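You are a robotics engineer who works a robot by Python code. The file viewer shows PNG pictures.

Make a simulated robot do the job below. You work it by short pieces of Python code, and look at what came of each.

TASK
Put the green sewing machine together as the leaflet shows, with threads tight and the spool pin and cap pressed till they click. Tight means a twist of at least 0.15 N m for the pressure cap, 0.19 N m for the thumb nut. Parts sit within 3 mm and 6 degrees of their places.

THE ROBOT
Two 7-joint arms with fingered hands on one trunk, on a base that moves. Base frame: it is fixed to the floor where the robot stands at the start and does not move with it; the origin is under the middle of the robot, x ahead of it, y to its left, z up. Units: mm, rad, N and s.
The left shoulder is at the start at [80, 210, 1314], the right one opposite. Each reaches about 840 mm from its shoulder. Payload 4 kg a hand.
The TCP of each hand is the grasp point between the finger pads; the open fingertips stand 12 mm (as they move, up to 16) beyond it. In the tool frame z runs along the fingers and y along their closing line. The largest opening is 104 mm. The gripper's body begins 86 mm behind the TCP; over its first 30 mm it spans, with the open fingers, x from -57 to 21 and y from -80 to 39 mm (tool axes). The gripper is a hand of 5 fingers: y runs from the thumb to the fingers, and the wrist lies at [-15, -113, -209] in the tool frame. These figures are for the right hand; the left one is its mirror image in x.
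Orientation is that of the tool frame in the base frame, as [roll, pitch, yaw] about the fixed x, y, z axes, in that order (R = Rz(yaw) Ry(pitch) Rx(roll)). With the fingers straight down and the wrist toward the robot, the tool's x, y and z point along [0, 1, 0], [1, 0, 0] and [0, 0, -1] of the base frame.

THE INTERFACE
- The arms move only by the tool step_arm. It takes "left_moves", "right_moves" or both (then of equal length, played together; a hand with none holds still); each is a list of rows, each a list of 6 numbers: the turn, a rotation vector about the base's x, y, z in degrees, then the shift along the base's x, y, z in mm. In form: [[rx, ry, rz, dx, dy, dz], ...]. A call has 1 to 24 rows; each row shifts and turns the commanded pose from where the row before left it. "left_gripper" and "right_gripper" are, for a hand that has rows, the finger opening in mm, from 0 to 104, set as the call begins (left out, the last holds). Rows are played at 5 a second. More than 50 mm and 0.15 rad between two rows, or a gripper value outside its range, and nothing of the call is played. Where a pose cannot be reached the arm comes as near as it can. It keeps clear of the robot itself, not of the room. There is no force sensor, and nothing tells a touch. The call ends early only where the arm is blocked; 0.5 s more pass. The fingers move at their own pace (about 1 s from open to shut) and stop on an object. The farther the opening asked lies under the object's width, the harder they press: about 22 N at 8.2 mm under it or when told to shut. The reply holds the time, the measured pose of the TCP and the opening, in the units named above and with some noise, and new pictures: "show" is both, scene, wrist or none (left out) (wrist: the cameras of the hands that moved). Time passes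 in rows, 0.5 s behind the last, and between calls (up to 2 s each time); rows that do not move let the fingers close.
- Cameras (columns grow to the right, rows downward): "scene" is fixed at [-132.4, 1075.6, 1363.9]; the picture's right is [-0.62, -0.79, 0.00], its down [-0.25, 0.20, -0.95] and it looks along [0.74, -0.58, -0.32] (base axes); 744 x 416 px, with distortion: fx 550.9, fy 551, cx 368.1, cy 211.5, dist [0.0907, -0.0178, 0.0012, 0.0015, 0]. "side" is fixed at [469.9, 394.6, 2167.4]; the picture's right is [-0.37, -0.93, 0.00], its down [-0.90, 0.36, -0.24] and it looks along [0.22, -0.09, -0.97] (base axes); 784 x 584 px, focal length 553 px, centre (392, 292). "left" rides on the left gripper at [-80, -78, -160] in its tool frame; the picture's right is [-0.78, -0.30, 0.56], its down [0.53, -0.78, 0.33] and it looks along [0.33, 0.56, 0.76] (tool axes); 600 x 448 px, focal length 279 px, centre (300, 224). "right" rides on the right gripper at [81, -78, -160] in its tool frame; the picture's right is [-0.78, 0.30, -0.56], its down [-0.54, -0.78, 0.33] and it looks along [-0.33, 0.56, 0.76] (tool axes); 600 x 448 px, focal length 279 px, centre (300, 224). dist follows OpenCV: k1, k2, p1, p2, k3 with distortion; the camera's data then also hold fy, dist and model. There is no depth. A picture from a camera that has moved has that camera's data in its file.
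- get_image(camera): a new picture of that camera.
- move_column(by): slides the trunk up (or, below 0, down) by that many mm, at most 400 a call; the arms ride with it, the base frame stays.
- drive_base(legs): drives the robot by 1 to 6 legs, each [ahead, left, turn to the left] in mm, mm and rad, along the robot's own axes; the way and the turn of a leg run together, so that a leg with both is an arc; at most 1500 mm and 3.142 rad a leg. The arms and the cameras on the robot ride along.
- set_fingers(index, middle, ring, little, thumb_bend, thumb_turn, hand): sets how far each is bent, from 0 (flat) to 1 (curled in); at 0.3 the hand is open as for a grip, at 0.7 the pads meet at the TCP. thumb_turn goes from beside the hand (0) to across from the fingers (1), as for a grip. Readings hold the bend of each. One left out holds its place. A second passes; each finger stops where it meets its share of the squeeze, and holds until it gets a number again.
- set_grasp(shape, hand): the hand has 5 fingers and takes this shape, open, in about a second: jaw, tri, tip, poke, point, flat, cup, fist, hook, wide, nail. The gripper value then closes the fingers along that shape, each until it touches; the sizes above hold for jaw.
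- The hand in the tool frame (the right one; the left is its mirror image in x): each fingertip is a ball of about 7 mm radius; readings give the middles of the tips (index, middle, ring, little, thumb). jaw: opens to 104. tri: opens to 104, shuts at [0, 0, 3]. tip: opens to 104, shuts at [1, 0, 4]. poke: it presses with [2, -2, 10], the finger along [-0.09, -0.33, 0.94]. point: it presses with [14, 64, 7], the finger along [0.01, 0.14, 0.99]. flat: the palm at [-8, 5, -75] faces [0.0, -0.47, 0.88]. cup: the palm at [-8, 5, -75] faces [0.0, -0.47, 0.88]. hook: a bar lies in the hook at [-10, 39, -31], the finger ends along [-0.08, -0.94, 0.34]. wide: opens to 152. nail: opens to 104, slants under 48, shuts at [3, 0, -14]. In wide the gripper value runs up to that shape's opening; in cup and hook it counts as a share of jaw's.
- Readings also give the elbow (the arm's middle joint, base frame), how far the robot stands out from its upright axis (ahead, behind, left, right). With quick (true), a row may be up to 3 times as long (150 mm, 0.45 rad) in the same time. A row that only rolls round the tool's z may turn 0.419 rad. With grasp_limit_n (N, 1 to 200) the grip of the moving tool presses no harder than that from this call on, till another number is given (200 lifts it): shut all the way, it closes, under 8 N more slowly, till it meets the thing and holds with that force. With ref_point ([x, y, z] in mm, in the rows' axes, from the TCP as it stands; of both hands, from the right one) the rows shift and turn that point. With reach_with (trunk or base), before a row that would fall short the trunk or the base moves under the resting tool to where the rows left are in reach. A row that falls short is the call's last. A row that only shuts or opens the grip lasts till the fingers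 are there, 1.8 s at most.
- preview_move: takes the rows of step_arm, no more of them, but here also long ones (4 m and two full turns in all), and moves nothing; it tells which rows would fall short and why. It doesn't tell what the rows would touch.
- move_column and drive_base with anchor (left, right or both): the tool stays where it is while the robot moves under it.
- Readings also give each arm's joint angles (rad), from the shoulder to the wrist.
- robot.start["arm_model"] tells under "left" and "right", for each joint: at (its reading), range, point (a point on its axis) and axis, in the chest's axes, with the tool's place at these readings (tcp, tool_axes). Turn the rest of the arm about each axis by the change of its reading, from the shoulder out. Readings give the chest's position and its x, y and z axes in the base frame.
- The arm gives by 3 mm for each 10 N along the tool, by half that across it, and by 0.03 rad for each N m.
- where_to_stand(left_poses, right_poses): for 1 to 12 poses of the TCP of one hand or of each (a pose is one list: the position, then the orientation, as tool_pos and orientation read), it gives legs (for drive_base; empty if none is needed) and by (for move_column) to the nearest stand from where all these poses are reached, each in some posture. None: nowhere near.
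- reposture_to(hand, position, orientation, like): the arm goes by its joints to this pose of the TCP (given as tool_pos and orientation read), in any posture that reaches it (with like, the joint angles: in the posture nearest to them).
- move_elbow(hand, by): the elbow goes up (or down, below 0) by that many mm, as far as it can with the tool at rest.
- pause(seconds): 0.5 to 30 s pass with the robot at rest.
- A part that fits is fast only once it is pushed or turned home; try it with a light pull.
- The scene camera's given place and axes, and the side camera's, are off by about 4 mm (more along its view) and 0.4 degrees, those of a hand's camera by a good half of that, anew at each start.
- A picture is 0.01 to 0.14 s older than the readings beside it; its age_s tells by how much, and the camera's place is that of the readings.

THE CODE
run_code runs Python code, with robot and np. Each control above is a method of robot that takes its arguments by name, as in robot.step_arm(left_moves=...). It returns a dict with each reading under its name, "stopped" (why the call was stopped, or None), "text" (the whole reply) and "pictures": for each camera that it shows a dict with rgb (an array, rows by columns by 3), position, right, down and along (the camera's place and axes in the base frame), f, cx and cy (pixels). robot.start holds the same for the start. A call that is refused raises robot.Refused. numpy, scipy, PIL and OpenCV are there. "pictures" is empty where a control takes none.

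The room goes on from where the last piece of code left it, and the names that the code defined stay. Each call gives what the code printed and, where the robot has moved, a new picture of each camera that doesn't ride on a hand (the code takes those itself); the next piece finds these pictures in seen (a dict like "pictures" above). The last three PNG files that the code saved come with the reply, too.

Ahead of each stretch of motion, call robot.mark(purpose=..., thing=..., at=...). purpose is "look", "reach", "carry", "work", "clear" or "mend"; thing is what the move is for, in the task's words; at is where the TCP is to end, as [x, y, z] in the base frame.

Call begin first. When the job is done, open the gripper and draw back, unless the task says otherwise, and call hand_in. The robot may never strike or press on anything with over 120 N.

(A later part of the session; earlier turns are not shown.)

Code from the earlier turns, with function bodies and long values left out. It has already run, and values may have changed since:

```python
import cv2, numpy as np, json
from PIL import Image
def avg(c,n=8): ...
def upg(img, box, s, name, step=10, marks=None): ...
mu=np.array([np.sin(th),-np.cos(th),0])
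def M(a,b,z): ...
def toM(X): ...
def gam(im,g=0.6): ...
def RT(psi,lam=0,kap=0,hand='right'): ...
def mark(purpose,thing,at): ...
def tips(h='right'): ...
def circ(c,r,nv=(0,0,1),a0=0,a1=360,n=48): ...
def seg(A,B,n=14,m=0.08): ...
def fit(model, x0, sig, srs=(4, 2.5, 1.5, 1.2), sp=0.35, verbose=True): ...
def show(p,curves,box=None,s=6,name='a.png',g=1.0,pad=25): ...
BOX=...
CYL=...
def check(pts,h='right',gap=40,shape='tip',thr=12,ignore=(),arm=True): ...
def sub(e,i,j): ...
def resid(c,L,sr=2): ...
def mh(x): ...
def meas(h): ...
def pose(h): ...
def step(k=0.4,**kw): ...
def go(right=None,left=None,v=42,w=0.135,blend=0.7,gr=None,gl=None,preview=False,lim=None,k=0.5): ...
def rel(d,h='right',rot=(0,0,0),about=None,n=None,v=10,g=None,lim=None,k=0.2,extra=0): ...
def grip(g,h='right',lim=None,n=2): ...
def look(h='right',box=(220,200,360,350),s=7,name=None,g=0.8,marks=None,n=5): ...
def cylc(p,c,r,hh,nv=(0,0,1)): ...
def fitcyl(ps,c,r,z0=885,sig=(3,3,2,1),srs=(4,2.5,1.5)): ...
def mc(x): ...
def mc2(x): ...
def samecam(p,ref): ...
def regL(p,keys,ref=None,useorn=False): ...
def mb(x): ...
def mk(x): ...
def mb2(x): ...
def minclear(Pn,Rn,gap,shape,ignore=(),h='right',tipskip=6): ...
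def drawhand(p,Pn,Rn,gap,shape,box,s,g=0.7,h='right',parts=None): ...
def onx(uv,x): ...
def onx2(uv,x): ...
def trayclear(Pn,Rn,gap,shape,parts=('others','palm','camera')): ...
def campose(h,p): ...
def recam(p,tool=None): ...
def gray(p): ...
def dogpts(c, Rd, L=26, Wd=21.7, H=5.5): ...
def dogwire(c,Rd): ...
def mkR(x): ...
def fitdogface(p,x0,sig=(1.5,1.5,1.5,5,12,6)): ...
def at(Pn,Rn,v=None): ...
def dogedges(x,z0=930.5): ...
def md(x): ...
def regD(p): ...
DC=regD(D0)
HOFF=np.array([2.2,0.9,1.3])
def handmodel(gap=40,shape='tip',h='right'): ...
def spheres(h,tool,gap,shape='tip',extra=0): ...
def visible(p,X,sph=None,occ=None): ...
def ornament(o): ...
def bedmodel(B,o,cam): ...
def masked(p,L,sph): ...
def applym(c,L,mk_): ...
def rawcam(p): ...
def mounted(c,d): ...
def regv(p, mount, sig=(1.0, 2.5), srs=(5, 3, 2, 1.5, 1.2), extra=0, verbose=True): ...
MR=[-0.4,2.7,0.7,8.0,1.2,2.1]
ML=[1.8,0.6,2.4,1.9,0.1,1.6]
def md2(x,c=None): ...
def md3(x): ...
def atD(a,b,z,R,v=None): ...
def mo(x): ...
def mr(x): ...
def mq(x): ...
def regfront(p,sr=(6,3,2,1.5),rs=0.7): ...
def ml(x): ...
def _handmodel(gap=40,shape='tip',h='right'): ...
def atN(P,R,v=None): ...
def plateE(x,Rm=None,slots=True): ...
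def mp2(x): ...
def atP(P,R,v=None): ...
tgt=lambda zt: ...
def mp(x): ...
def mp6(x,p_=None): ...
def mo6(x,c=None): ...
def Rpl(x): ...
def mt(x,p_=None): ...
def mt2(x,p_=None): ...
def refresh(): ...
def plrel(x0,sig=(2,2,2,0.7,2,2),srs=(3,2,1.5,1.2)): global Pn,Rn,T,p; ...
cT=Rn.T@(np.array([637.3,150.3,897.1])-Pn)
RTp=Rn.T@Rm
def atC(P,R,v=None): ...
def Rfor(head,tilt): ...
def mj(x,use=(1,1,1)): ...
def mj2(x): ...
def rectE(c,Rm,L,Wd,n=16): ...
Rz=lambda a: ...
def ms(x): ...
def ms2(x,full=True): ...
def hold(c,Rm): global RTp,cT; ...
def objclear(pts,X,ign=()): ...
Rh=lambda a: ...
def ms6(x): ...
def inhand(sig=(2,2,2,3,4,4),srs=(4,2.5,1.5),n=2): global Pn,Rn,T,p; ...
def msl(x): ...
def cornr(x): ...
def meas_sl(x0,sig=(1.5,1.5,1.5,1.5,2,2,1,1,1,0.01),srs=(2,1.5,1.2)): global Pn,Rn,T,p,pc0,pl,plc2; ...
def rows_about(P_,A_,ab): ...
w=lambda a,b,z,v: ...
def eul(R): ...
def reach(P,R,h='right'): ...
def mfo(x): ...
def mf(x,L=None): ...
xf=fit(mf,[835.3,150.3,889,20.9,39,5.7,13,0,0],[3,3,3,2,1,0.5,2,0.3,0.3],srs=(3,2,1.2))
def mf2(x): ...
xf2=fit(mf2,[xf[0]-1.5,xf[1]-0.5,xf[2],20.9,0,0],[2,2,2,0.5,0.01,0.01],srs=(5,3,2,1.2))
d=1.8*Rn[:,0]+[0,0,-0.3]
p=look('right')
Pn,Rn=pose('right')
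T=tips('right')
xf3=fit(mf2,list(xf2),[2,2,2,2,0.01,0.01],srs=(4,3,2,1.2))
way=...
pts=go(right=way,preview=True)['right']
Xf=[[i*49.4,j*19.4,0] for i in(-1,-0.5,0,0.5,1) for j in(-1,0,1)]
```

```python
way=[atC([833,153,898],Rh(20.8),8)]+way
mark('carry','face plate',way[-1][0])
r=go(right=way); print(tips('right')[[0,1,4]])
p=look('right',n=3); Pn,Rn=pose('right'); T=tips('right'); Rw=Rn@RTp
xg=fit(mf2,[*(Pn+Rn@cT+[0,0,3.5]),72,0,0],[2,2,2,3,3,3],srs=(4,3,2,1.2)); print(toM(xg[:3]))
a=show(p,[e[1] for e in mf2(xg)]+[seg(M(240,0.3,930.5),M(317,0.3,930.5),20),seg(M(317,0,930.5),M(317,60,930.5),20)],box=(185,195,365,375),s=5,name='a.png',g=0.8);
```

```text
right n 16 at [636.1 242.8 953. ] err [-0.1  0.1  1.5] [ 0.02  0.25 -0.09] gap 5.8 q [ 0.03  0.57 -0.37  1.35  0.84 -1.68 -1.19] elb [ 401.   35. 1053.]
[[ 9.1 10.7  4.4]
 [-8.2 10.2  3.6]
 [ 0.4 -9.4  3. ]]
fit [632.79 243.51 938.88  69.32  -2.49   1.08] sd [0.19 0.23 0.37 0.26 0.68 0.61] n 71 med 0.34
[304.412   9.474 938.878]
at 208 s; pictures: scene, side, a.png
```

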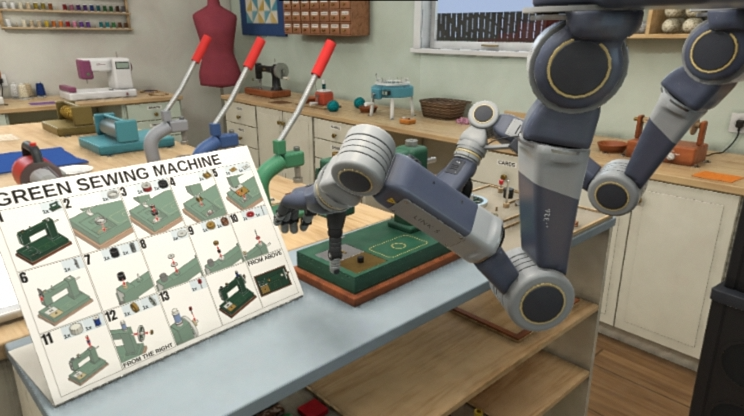

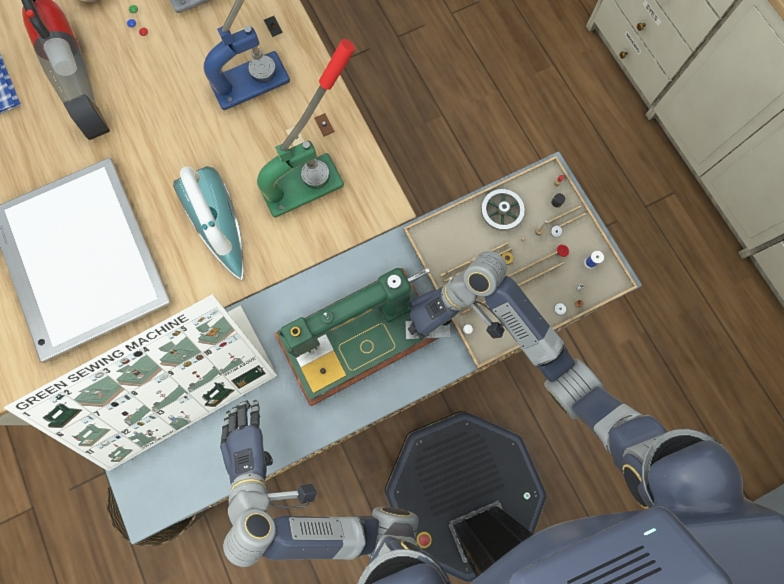

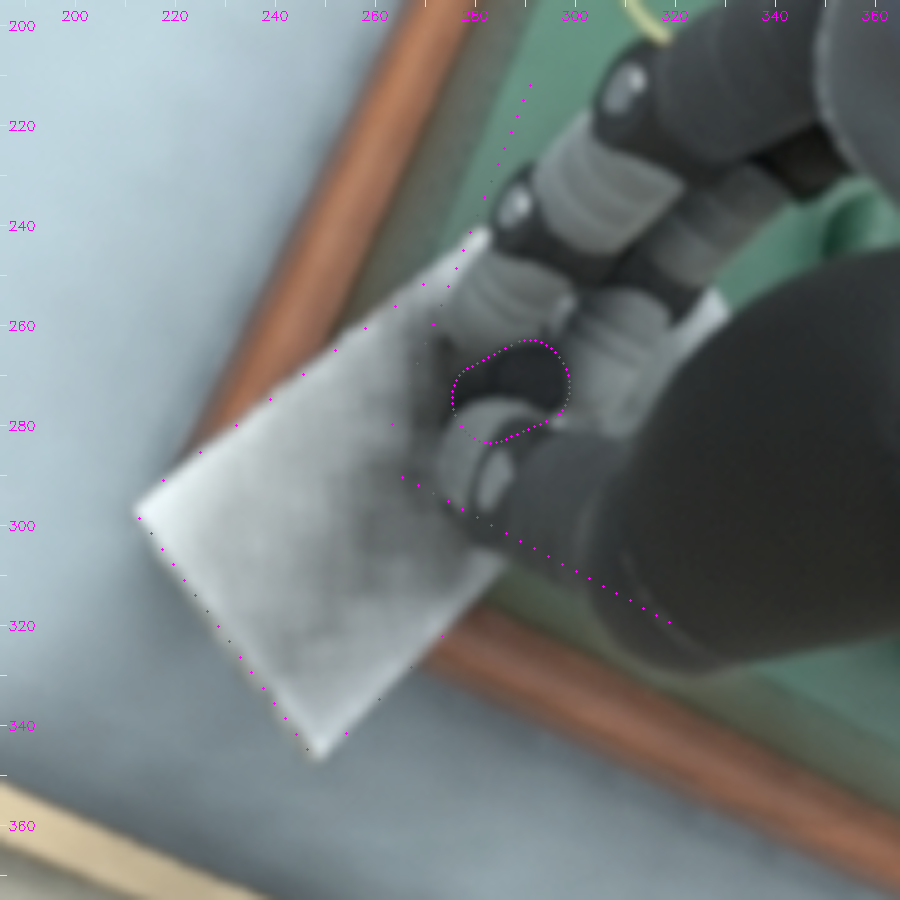

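```python
r=step(k=0,right_moves=[[0,0,0,0,0,-2.5],[0,0,0,0,0,-1.2]]); print(step.dev.round(1))
mark('clear','face plate',pose('right')[0]+[-10,-10,25])
r=step(k=0,right_moves=[[0]*6,[0]*6,[0,0,0,0,0,6],[0,0,0,-8,-8,14]],right_gripper=34)
p=look('right'); Pn,Rn=pose('right')
def mf3(x):
    c=np.array(x[:3]); Rm=Rpl(x); E=rectE(c,Rm,98.8,38.65); return [(p,sub(E['+y'],0,12)),(p,E['-x']),(p,sub(E['-y'],0,6))]+[(p,e) for e in cylc(p,c+13.2*Rm[:,2],5.76,13.2,Rm[:,2])]
xg2=fit(mf3,[xg[0],xg[1],935.3,69.5,0,0],[2,2,2,3,0.01,0.01],srs=(5,3,2,1.2)); print(toM(xg2[:3]))
show(p,[e[1] for e in mf3(xg2)],box=(185,195,365,375),s=5,name='a.png',g=0.8);
```

```text
[-0.1 -0.   2.6]
fit [632.71 244.49 940.06  70.88  -0.    -0.  ] sd [0.14 0.16 0.35 0.2  0.01 0.01] n 88 med 0.16
[303.434   9.511 940.058]
at 211 s; pictures: scene, side, a.png
```

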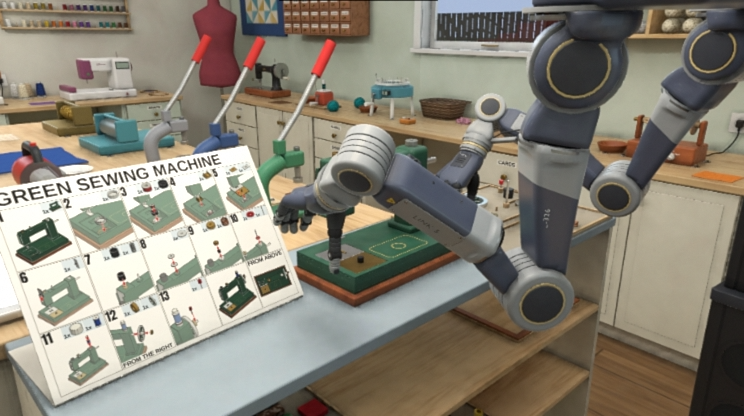

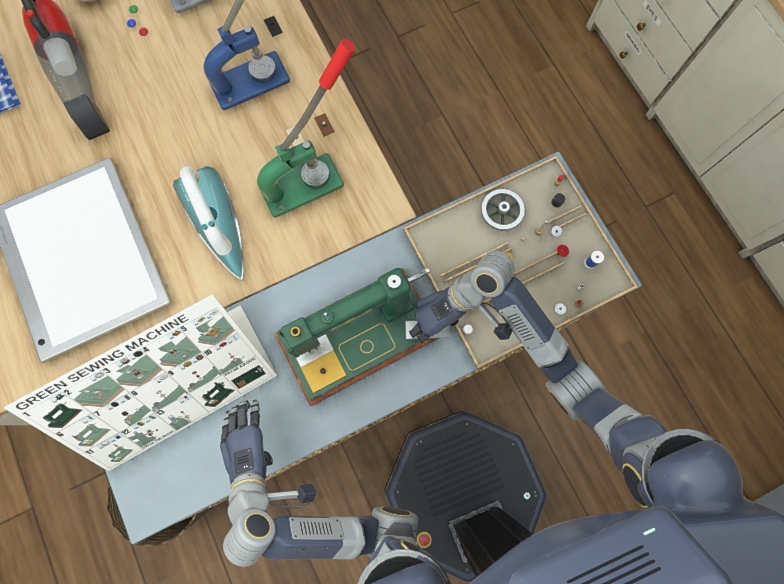

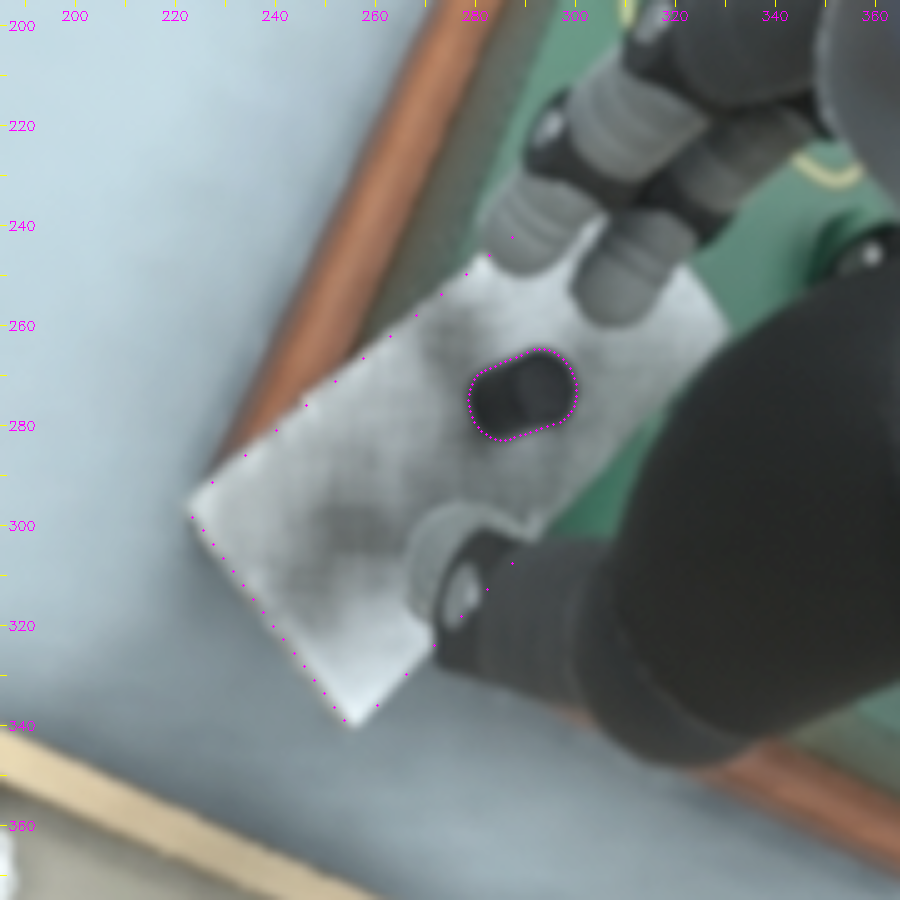

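```python
CYL.pop('fpk',None)
FC=M(302.5,10.5,932.25); th=70.9; uf=Rz(th)@[1,0,0]
PF=FC-38.5*uf; print(toM(PF))
Rr=RT(th-45,0,-72); zt=Rr[:,2]; Gq=np.array([2.4,0.9,5.0])
def atg(P,R,v=None):
    t=(np.array(P,float)-R@Gq,R); return t if v is None else t+(v,)
Pn,Rn=pose('right'); hz=np.array([zt[0],zt[1],0]); hz/=np.linalg.norm(hz)
way=[atg([600,215,975],RT(82,0,-12),30),atg([578,190,962],RT(52,0,-45),30),atg(PF-36*hz+[0,0,2],Rr,20)]
pts=go(right=way,preview=True)['right']; check(pts,'right',34,'tri',14)
check([atg(PF,Rr)],'right',26,'tri',16)
```

```text
[337.148  -6.287 932.25 ]
15 every row is in reach
right 
clear 15 ikerr 0.0 {} [ 0.65 -0.46 -0.36  1.36  2.26 -1.14 -2.57]
clear 1 ikerr 0.0 {'thumb/table': (np.float64(11.5), 0), 'thumb/base': (np.float64(13.5), 0)} [ 0.5  -0.33 -0.43  1.29  2.47 -1.   -2.7 ]
at 211 s; pictures: scene, side
```

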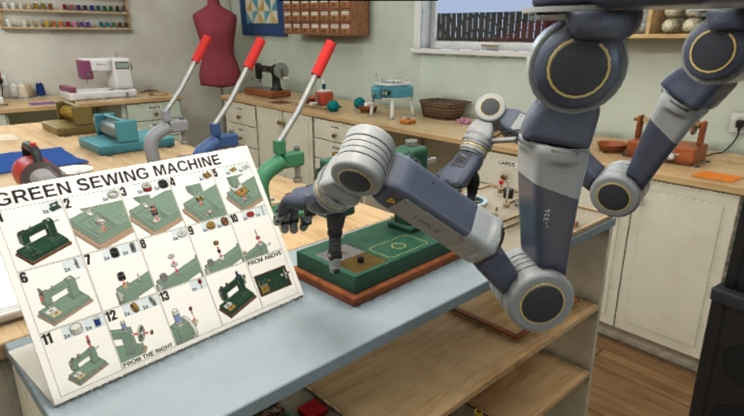

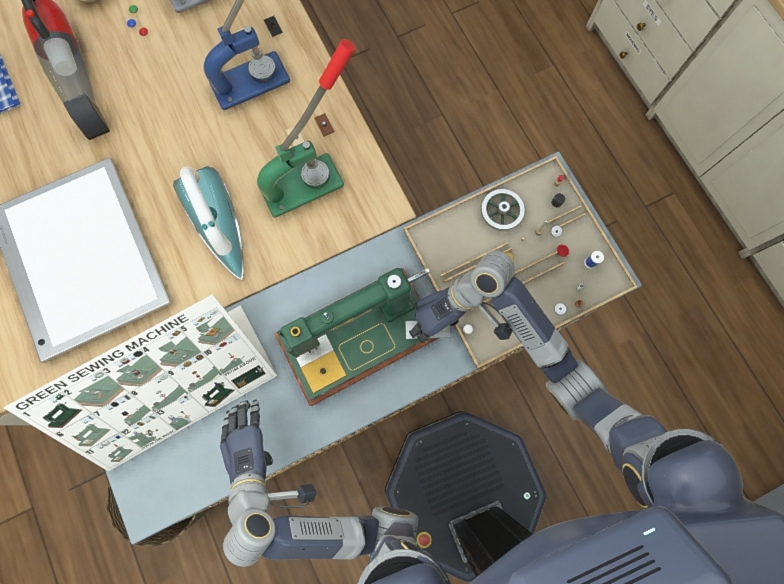

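```python
def ptsclear(pts,X,gap,shape,h='right'):
    hm=handmodel(gap,shape,h); best=(99,'',0)
    for i,(P_,R_) in enumerate(pts):
        for k,v in hm.items():
            d=(np.linalg.norm((P_+v[:,:3]@R_.T)[:,None]-X[None],axis=2)-v[:,3:4]).min()
            if d<best[0]: best=(round(float(d),1),k,i)
    return best
XF=np.array([FC+Rz(th)@[u,v,2] for u in np.linspace(-49.4,49.4,26) for v in np.linspace(-19.4,19.4,11)]+[FC+[0,0,z] for z in (8,15)])
c_=ptsclear(pts,XF,34,'tri'); print(c_)
if c_[0]>5:
    mark('reach','face plate',atg(PF,Rr)[0])
    r=go(right=way,gr=30); print(tips('right')[[0,1,4]])
    p=look('right'); Pn,Rn=pose('right'); T=tips('right')
    pc0=samecam(avg('side',12),DC)
    def mfo(x):
        E=rectE(x[:3],Rz(x[3]),98.8,39.1); return [(pc0,E[k]) for k in E]
    xo=fit(mfo,[*(FC+[0,0,1.75]),th],[3,3,0.01,2],srs=(2,1.5,1.0)); print(toM(xo[:3]))
    E=rectE(xo[:3],Rz(xo[3]),98.8,38.7); Eb=rectE(xo[:3]-[0,0,3.5],Rz(xo[3]),98.8,38.7)
    show(p,list(E.values())+list(Eb.values())+[Pn+(T[[0,1,4]]+HOFF)@Rn.T],box=(200,180,360,350),s=6,name='a.png',g=0.7)
```

```text
(14.7, 'others', 0)
right n 15 at [584.4 187.6 933.7] err [-0.7 -1.4 -1.3] [ 0.11  0.05 -0.39] gap 29.4 q [ 0.54 -0.44 -0.33  1.36  2.35 -1.11 -2.62] elb [ 128.  114. 1052.]
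[[  8.7  21.4   3.9]
 [ -8.5  21.9   3.3]
 [ -0.2 -23.5   2.6]]
fit [637.87 246.41 934.    70.7 ] sd [0.17 0.19 0.01 0.33] n 64 med 0.25
[302.132  14.865 934.   ]
at 214 s; pictures: scene, side, a.png
```

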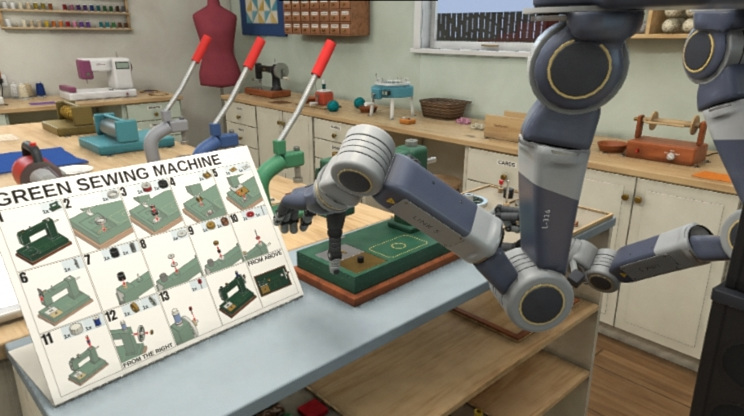

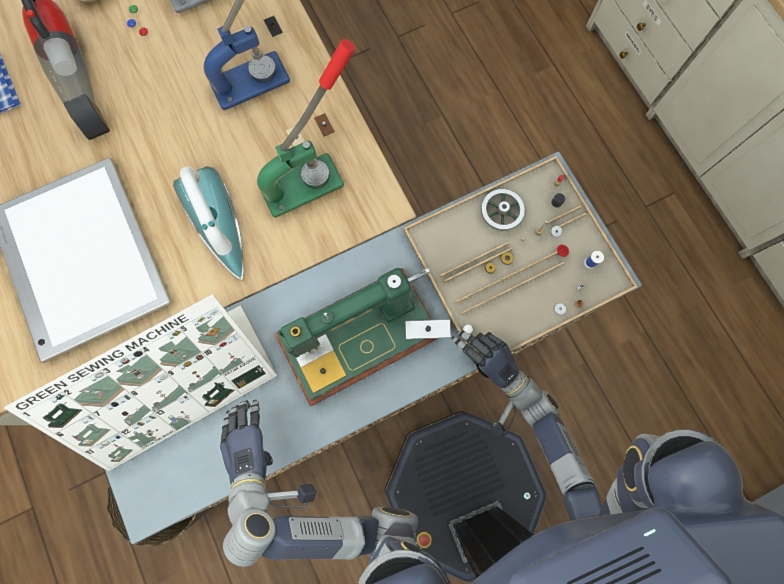

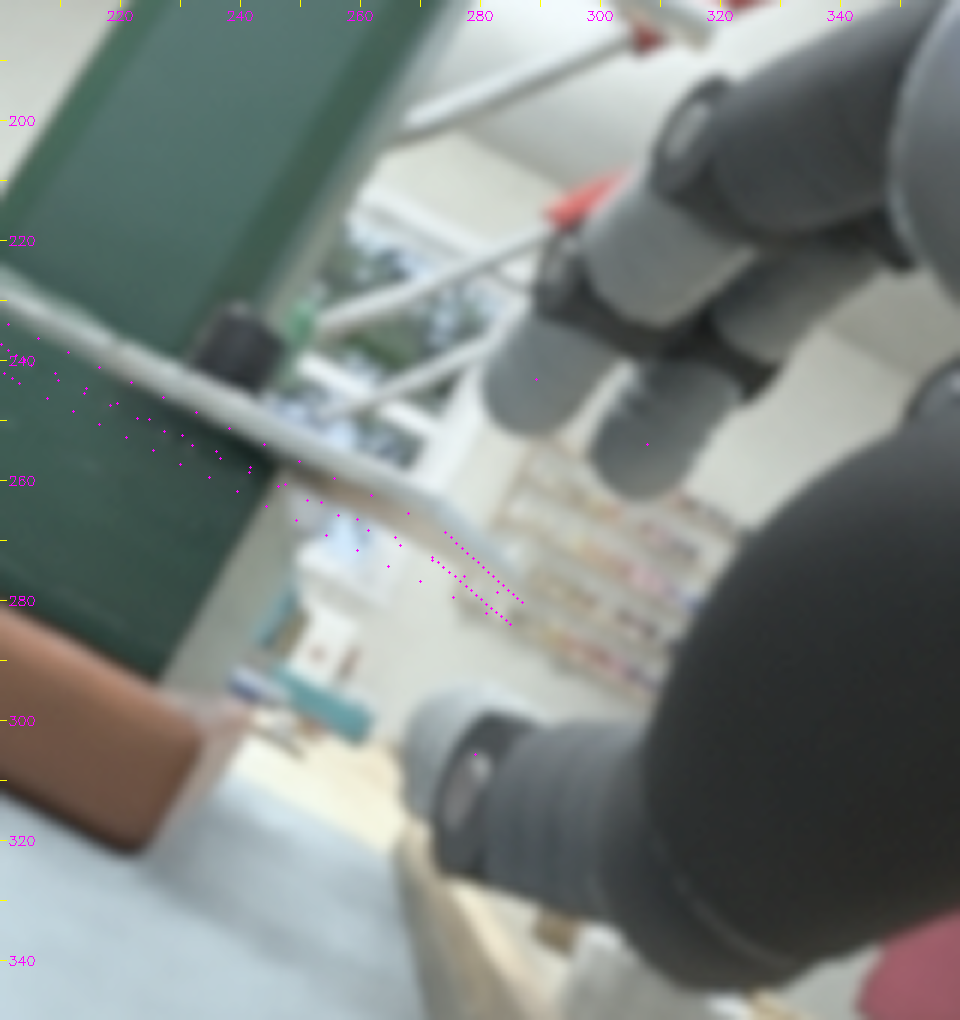

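```python
pr=look('right',box=(0,0,600,448),s=2,name='r.png',g=0.8)
pc=avg('side',6); upg(gam(pc['rgb'],0.8),(200,130,784,560),2,'c.png')
pl=look('left',box=(0,0,600,448),s=2,name='l.png',g=0.8)
```

```text
at 214 s; pictures: r.png, c.png, l.png
```

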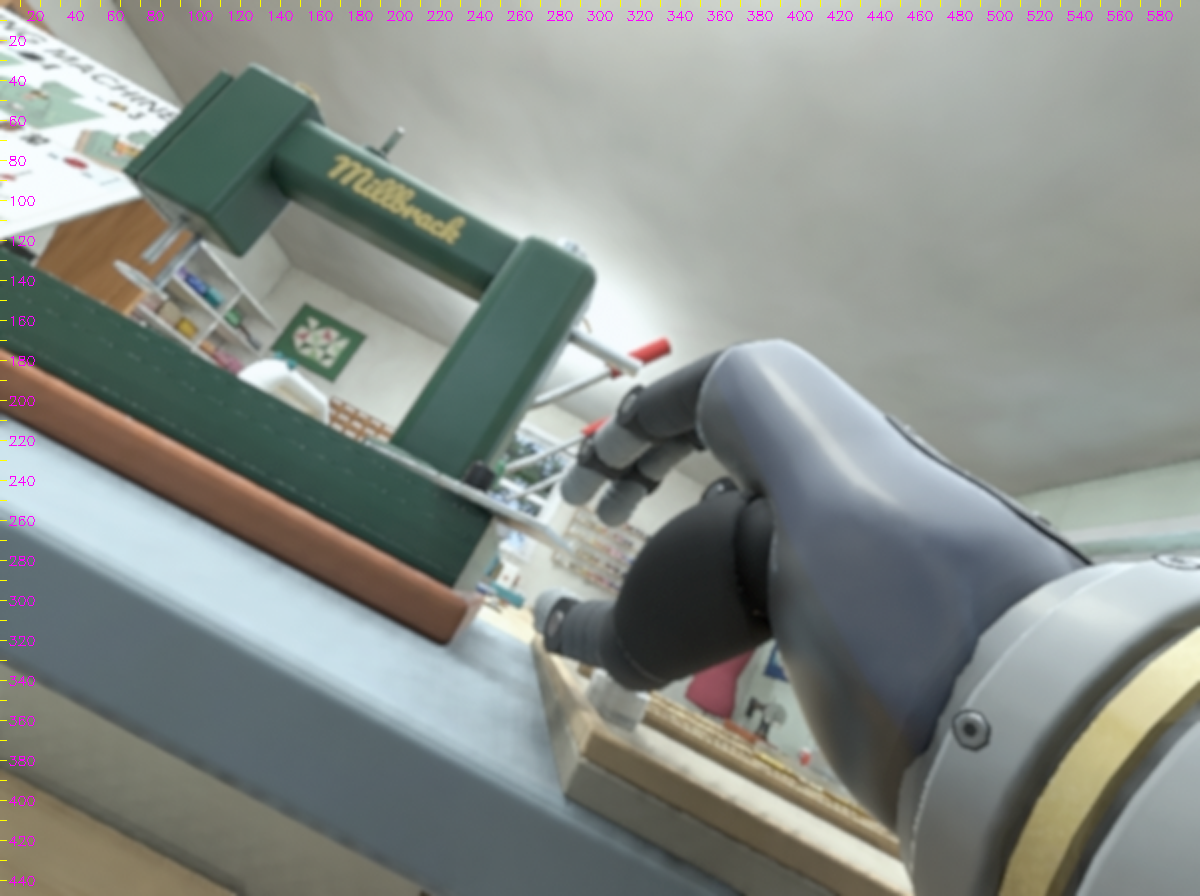

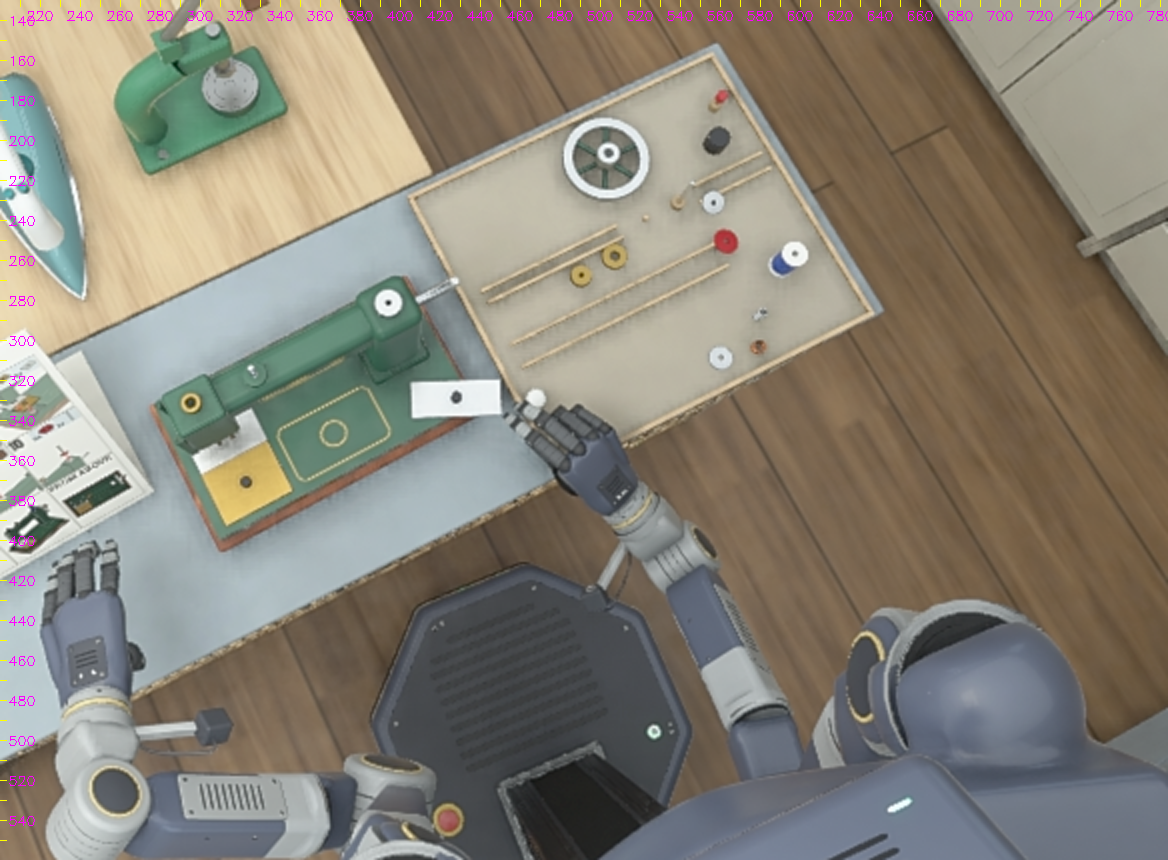

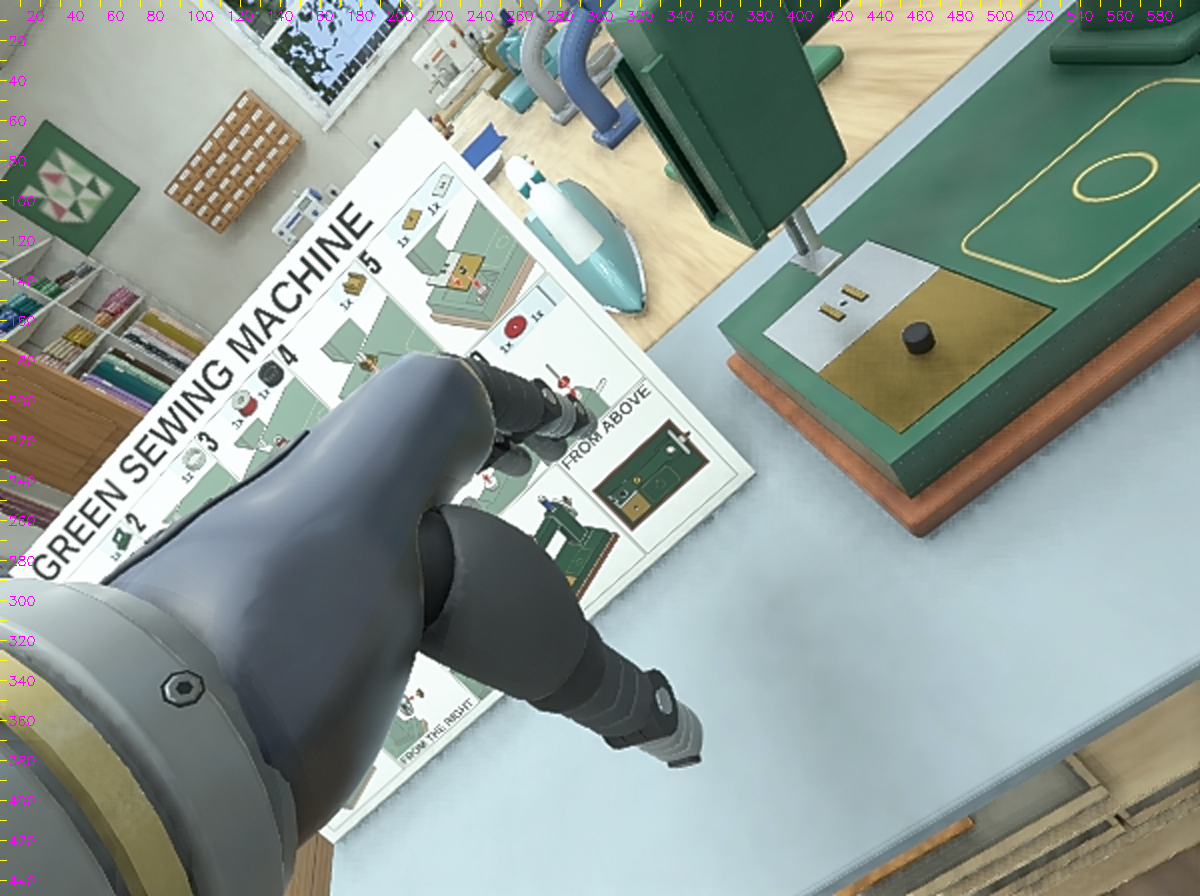

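```python
FC=np.array([637.9,246.4,932.25]); hd=70.7; uf=np.array([np.cos(np.radians(hd)),np.sin(np.radians(hd)),0])
Rf=Rz(hd) if callable(Rz) else None
print(Rf)
pr=look('right',n=8)
ims=[]
for dz in (0,4.5):
    c=FC+[0,0,dz]
    E1=rectE(c+[0,0,1.75],Rf,98.8,38.7); E0=rectE(c-[0,0,1.75],Rf,98.8,38.7)
    cur=list(E1.values())+list(E0.values())+[circ(c+[0,0,1.75+13.2],5.75,n=16)]
    Pn,Rn=pose('right'); T=Pn+(tips()+HOFF)@Rn.T
    cur+=[circ(t,7.3,nv=t-pr['position'],n=20) for t in T[[0,1,4]]]
    ims.append(show(pr,cur,box=(180,205,330,320),s=6,name=None,g=0.8))
Image.fromarray(np.vstack(ims)).save('a.png')
print(T.round(1)); print(tips())
```

```text
[[ 0.331 -0.944  0.   ]
 [ 0.944  0.331  0.   ]
 [ 0.     0.     1.   ]]
[[590.7 203.3 953.9]
 [597.8 187.6 954.6]
 [547.1 144.4 944.9]
 [546.2 131.6 946.4]
 [580.9 188.8 911.6]]
[[  8.7  21.4   3.9]
 [ -8.5  21.9   3.3]
 [-25.5  -7.2 -55. ]
 [-36.6  -7.7 -61.5]
 [ -0.2 -23.5   2.6]]
at 214 s; pictures: a.png
```

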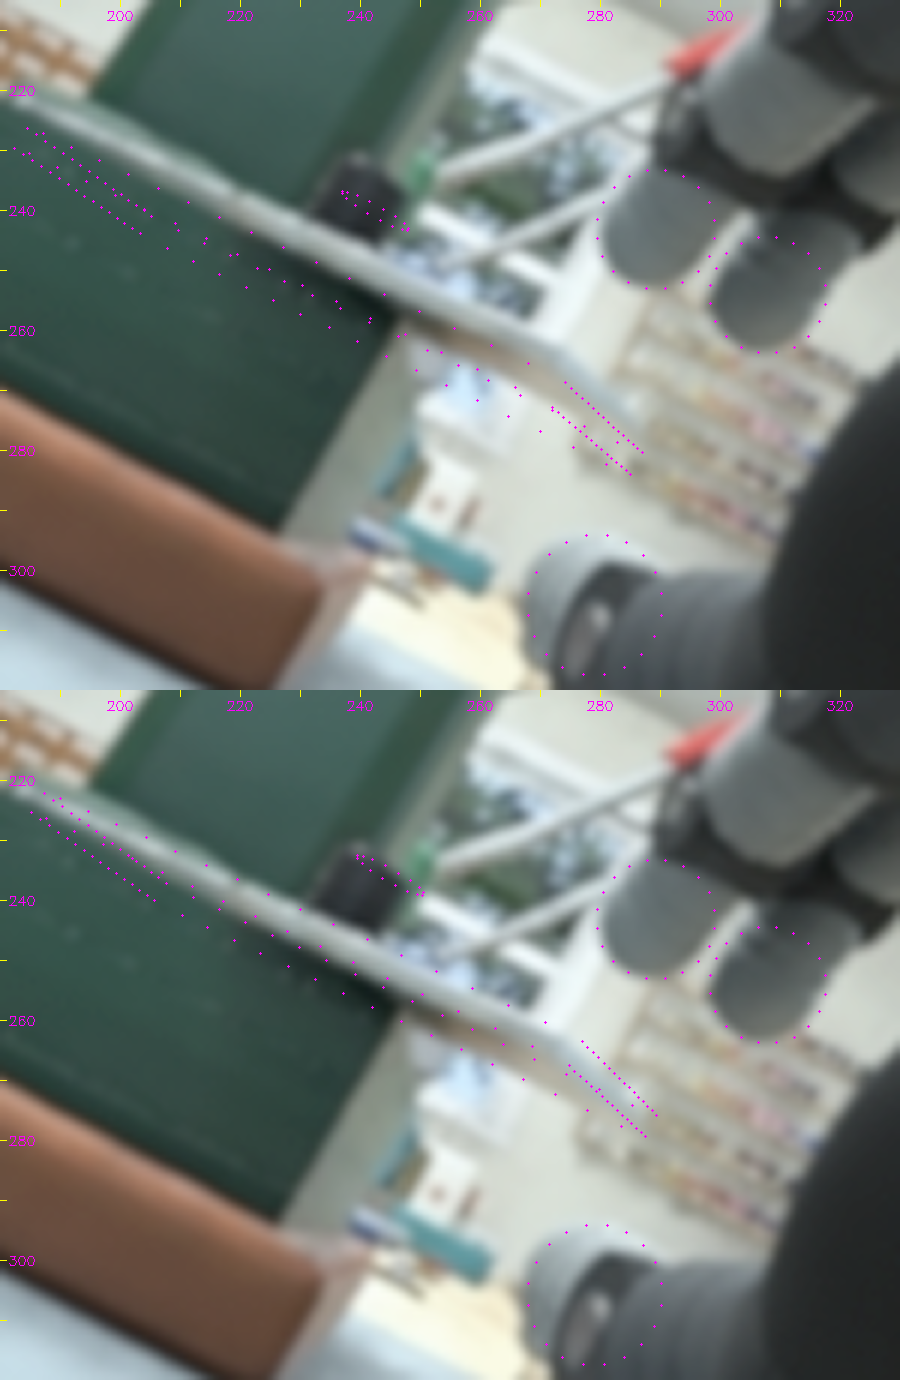

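```python
def boxE(k,n=20):
    a0,a1,b0,b1,z0,z1=BOX[k]; o=[]
    for a in(a0,a1):
        for b in(b0,b1): o.append(seg(M(a,b,z0),M(a,b,z1),n,0))
    for z in(z0,z1):
        for a in(a0,a1): o.append(seg(M(a,b0,z),M(a,b1,z),n,0))
        for b in(b0,b1): o.append(seg(M(a0,b,z),M(a1,b,z),n,0))
    return o
print(MR,ML)
cur=boxE('bed',40)+boxE('base',40)+boxE('pillar')+boxE('head')+boxE('shaft',8)
show(pr,cur,box=(40,20,340,340),s=4,name='a.png',g=0.7)
pc=avg('side',8); pc.update({k:DC[k] for k in ('position','right','down','along')}) if isinstance(DC,dict) else None
print(type(DC),DC if not isinstance(DC,dict) else DC.keys())
```

```text
[-0.4, 2.7, 0.7, 8.0, 1.2, 2.1] [1.8, 0.6, 2.4, 1.9, 0.1, 1.6]
<class 'dict'> dict_keys(['position', 'right', 'down', 'along', 'f', 'cx', 'cy', 'age_s', 'rgb', 'f32', 'g'])
at 214 s; pictures: a.png
```

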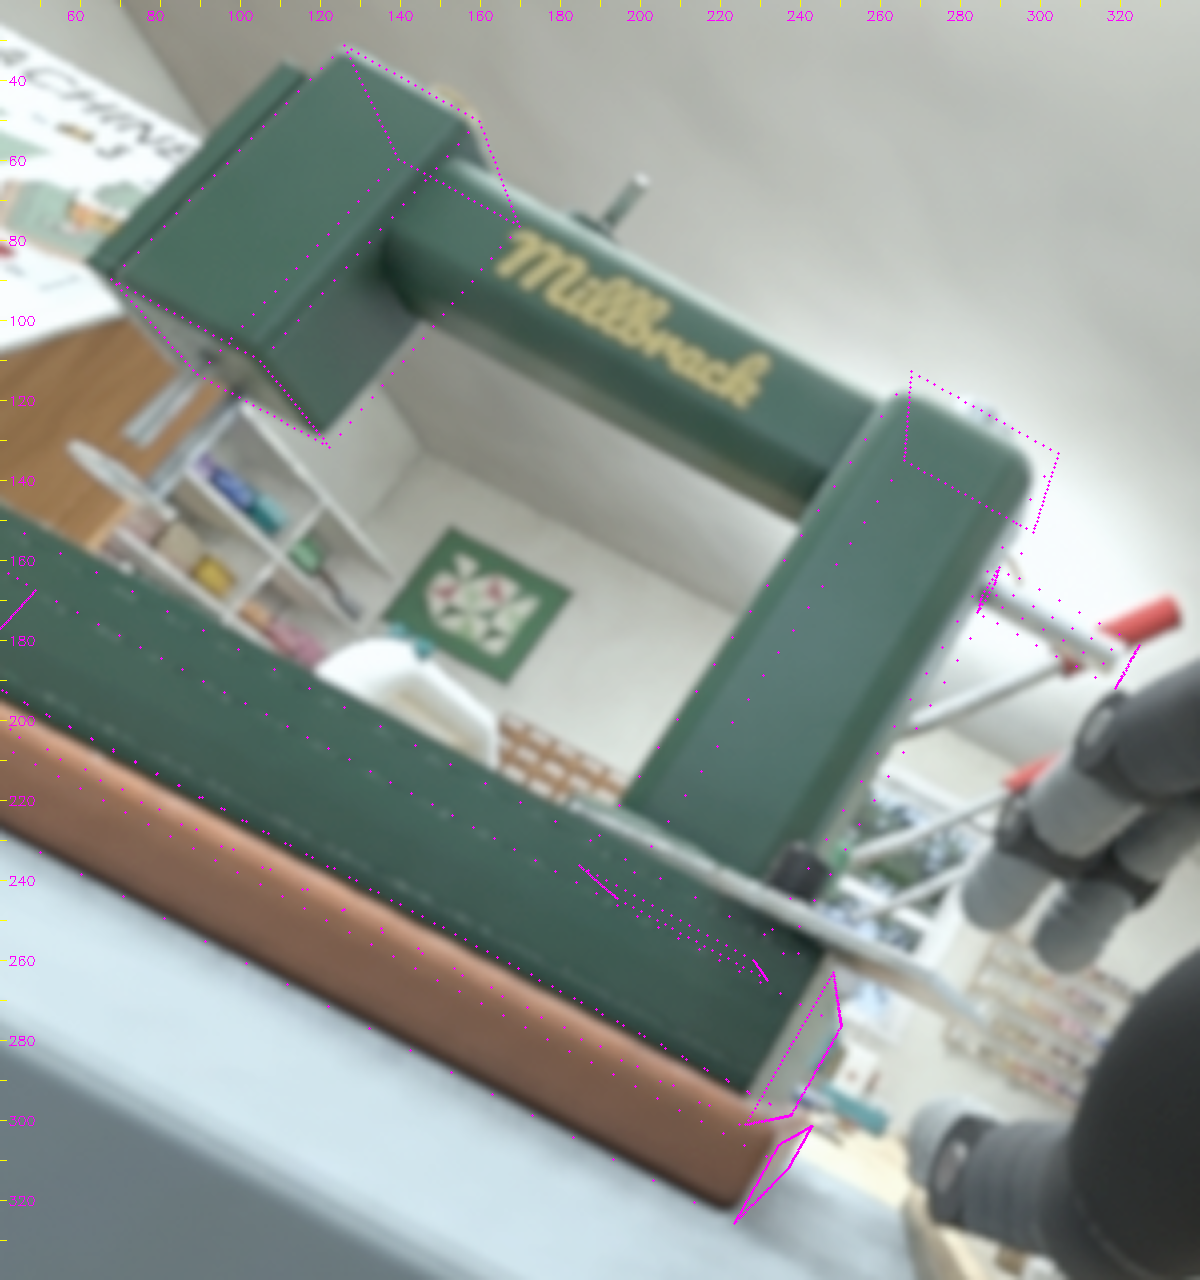

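```python
OFF=np.array([0,0,5.5])-3.0*mu
FCa=FC+OFF; PF=FCa-38.5*uf
print(PF, atg(PF,Rr)[0], pose('right')[0])
E1=rectE(FCa+[0,0,1.75],Rf,98.8,38.7); E0=rectE(FCa-[0,0,1.75],Rf,98.8,38.7)
cur=list(E1.values())+list(E0.values())+[circ(FCa+[0,0,1.75+13.2],5.75,n=16)]
show(pr,cur,box=(180,205,330,320),s=6,name='a.png',g=0.8)
P1=atg(PF-OFF,Rr)
check([P1],gap=29,shape='tri',thr=25)
check([P1],gap=3,shape='tri',thr=25)
```

```text
[624.823 213.043 937.75 ] [621.343 208.685 938.439] [584.774 188.359 934.303]
clear 1 ikerr 0.0 {'index/bed': (np.float64(20.2), 0), 'thumb/table': (np.float64(11.0), 0), 'thumb/base': (np.float64(11.8), 0), 'thumb/bed': (np.float64(14.4), 0), 'thumb/cap': (np.float64(24.6), 0), 'palm/table': (np.float64(23.1), 0), 'wrist/table': (np.float64(23.4), 0)} [ 0.6  -0.34 -0.49  1.28  2.42 -1.02 -2.67]
clear 1 ikerr 0.0 {'index/bed': (np.float64(12.7), 0), 'thumb/table': (np.float64(14.8), 0), 'thumb/base': (np.float64(21.0), 0), 'thumb/bed': (np.float64(12.0), 0), 'others/bed': (np.float64(22.6), 0), 'palm/table': (np.float64(23.1), 0), 'wrist/table': (np.float64(23.4), 0)} [ 0.6  -0.34 -0.49  1.28  2.42 -1.02 -2.67]
at 214 s; pictures: a.png
```

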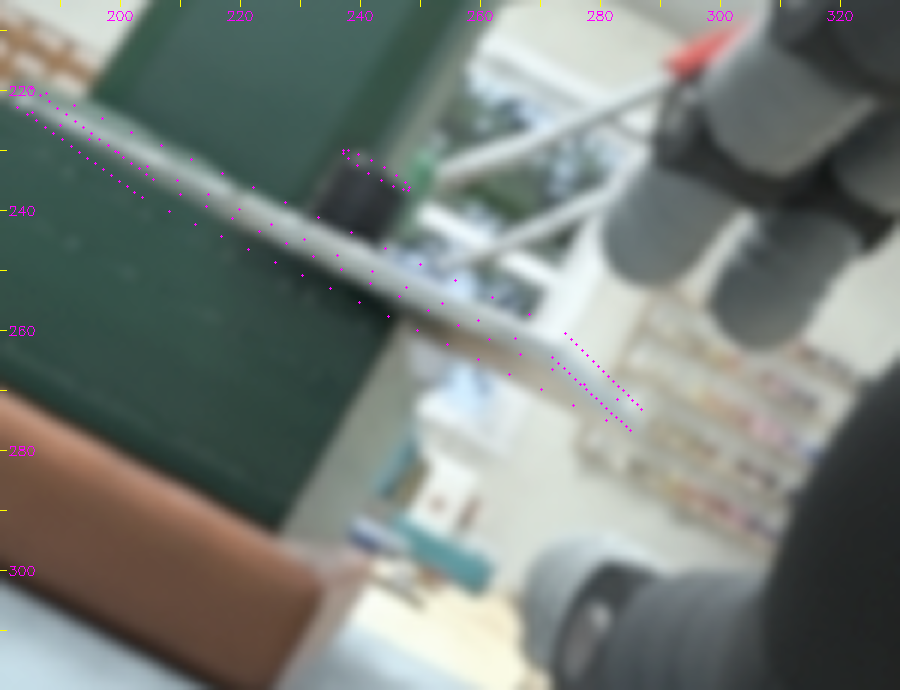

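```python
OFF=np.array([0,0,4.6])-3.0*mu
FCa=FC+OFF; PF=FCa-38.5*uf
mark('reach','face plate',atg(PF,Rr)[0])
go(right=[atg(PF,Rr,14)],k=0.3)
pr=look('right',n=6)
E1=rectE(FCa+[0,0,1.75],Rf,98.8,38.7); E0=rectE(FCa-[0,0,1.75],Rf,98.8,38.7)
cur=list(E1.values())+list(E0.values())+[circ(FCa+[0,0,1.75+13.2],5.75,n=16)]
Pn,Rn=pose('right'); T=Pn+(tips()+HOFF)@Rn.T
cur+=[circ(t,7.3,nv=t-pr['position'],n=20) for t in T[[0,1,4]]]
show(pr,cur,box=(190,195,350,330),s=6,name='a.png',g=0.8)
pc=avg('side',6); upg(gam(pc['rgb'],0.8),(390,290,500,380),8,'c.png')
print(T.round(1))
```

```text
right n 5 at [622.2 208.9 938.8] err [0.9 0.2 1.3] [-0.17 -0.17  0.  ] gap 29.4 q [ 0.6  -0.35 -0.5   1.31  2.41 -1.   -2.66] elb [ 153.  101. 1040.]
[[627.5 223.8 957.5]
 [634.6 208.1 958.2]
 [584.1 164.6 948.5]
 [583.2 151.9 950.1]
 [617.8 209.1 915.2]]
at 216 s; pictures: scene, side, a.png, c.png
```

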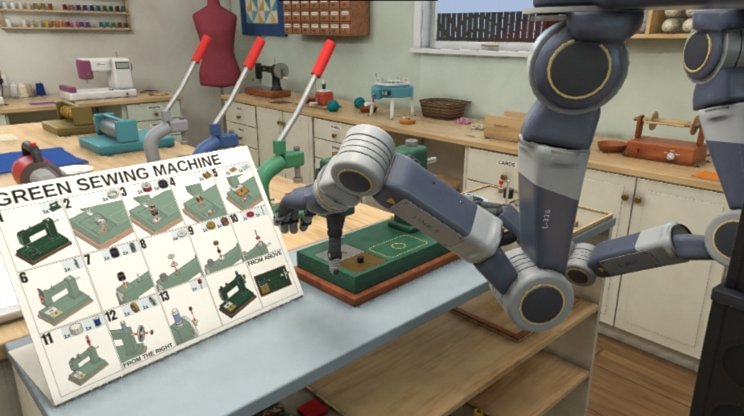

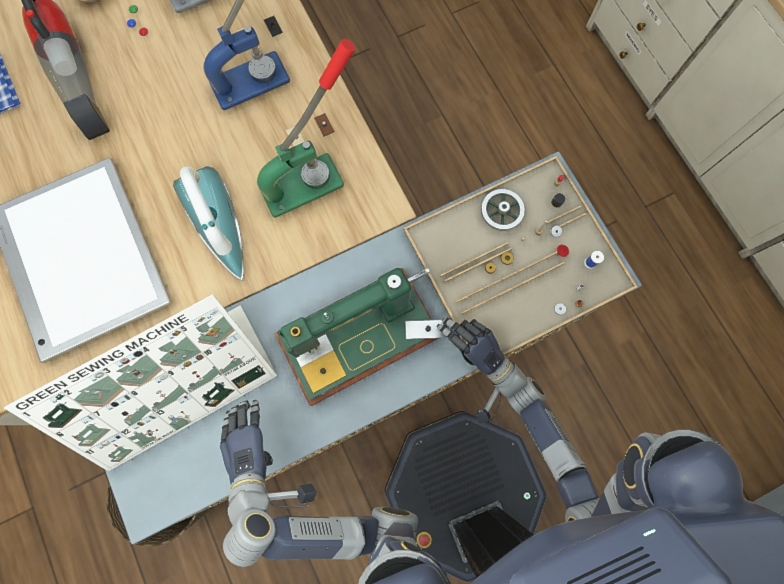

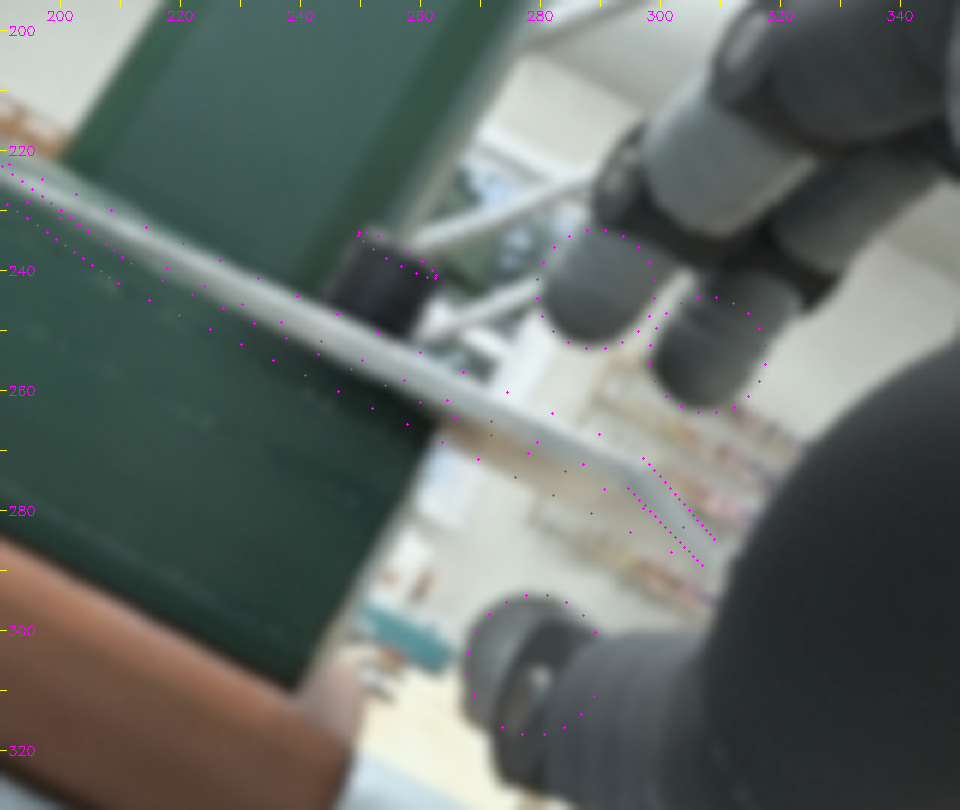

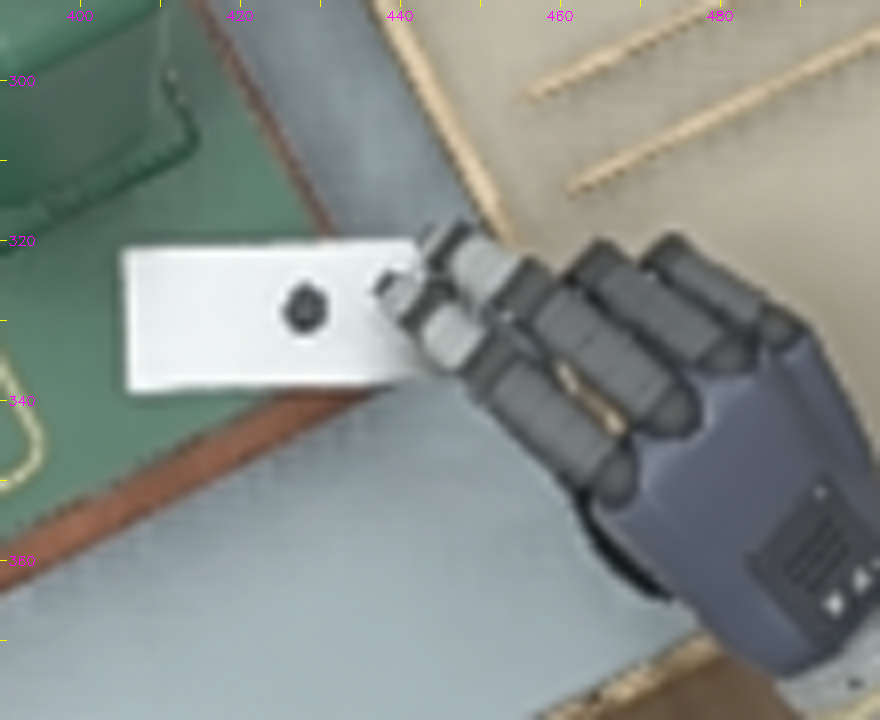

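```python
pc=samecam(pc,DC)
E1=rectE(FC+[0,0,1.75],Rf,98.8,38.7)
Tt=T-OFF
cur=list(E1.values())+[circ(t,7.3,n=20) for t in Tt[[0,1]]]
show(pc,cur,box=(400,305,470,355),s=14,name='a.png',g=1.2)
Tc=Pn+(np.array([[8.7,8.5,4],[-8.5,8.5,3.5],[0,-8.5,3]])+HOFF)@Rn.T
print(((Tc-FCa)@Rf).round(1))
```

```text
[[-30.3   3.8   8.4]
 [-42.7  -8.1   8.5]
 [-40.8   1.9  -7.5]]
at 216 s; pictures: a.png
```

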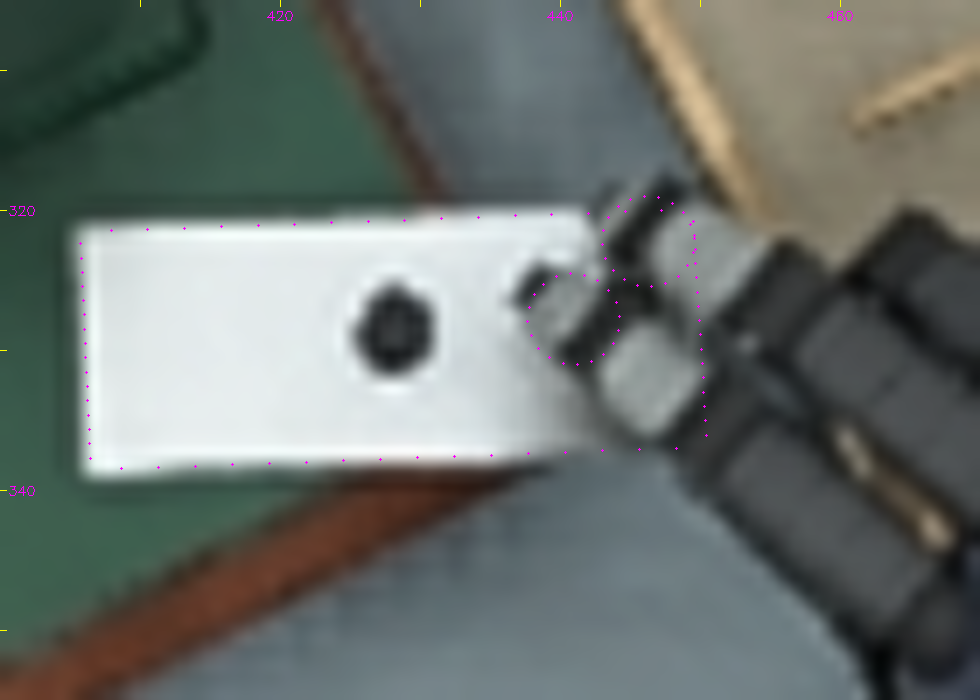

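```python
mark('reach','face plate',pose('right')[0])
r=grip(0,lim=20,n=3)
print(tips())
pr=look('right',box=(170,185,350,330),s=6,name='a.png',n=5)
pc=avg('side',5); upg(gam(pc['rgb'],1.0),(390,290,500,380),8,'c.png');
```

```text
gap 0.0 tips [13.4, 3.8, 4.1] [2.1, -8.7, 2.8] dev [-0.1 -0.2  1.2]
[[ 13.4   3.8   4.1]
 [ -8.2   5.2   3.2]
 [-24.8  -6.5 -59.8]
 [-36.2  -7.3 -65.7]
 [  2.1  -8.7   2.8]]
at 218 s; pictures: scene, side, a.png, c.png
```

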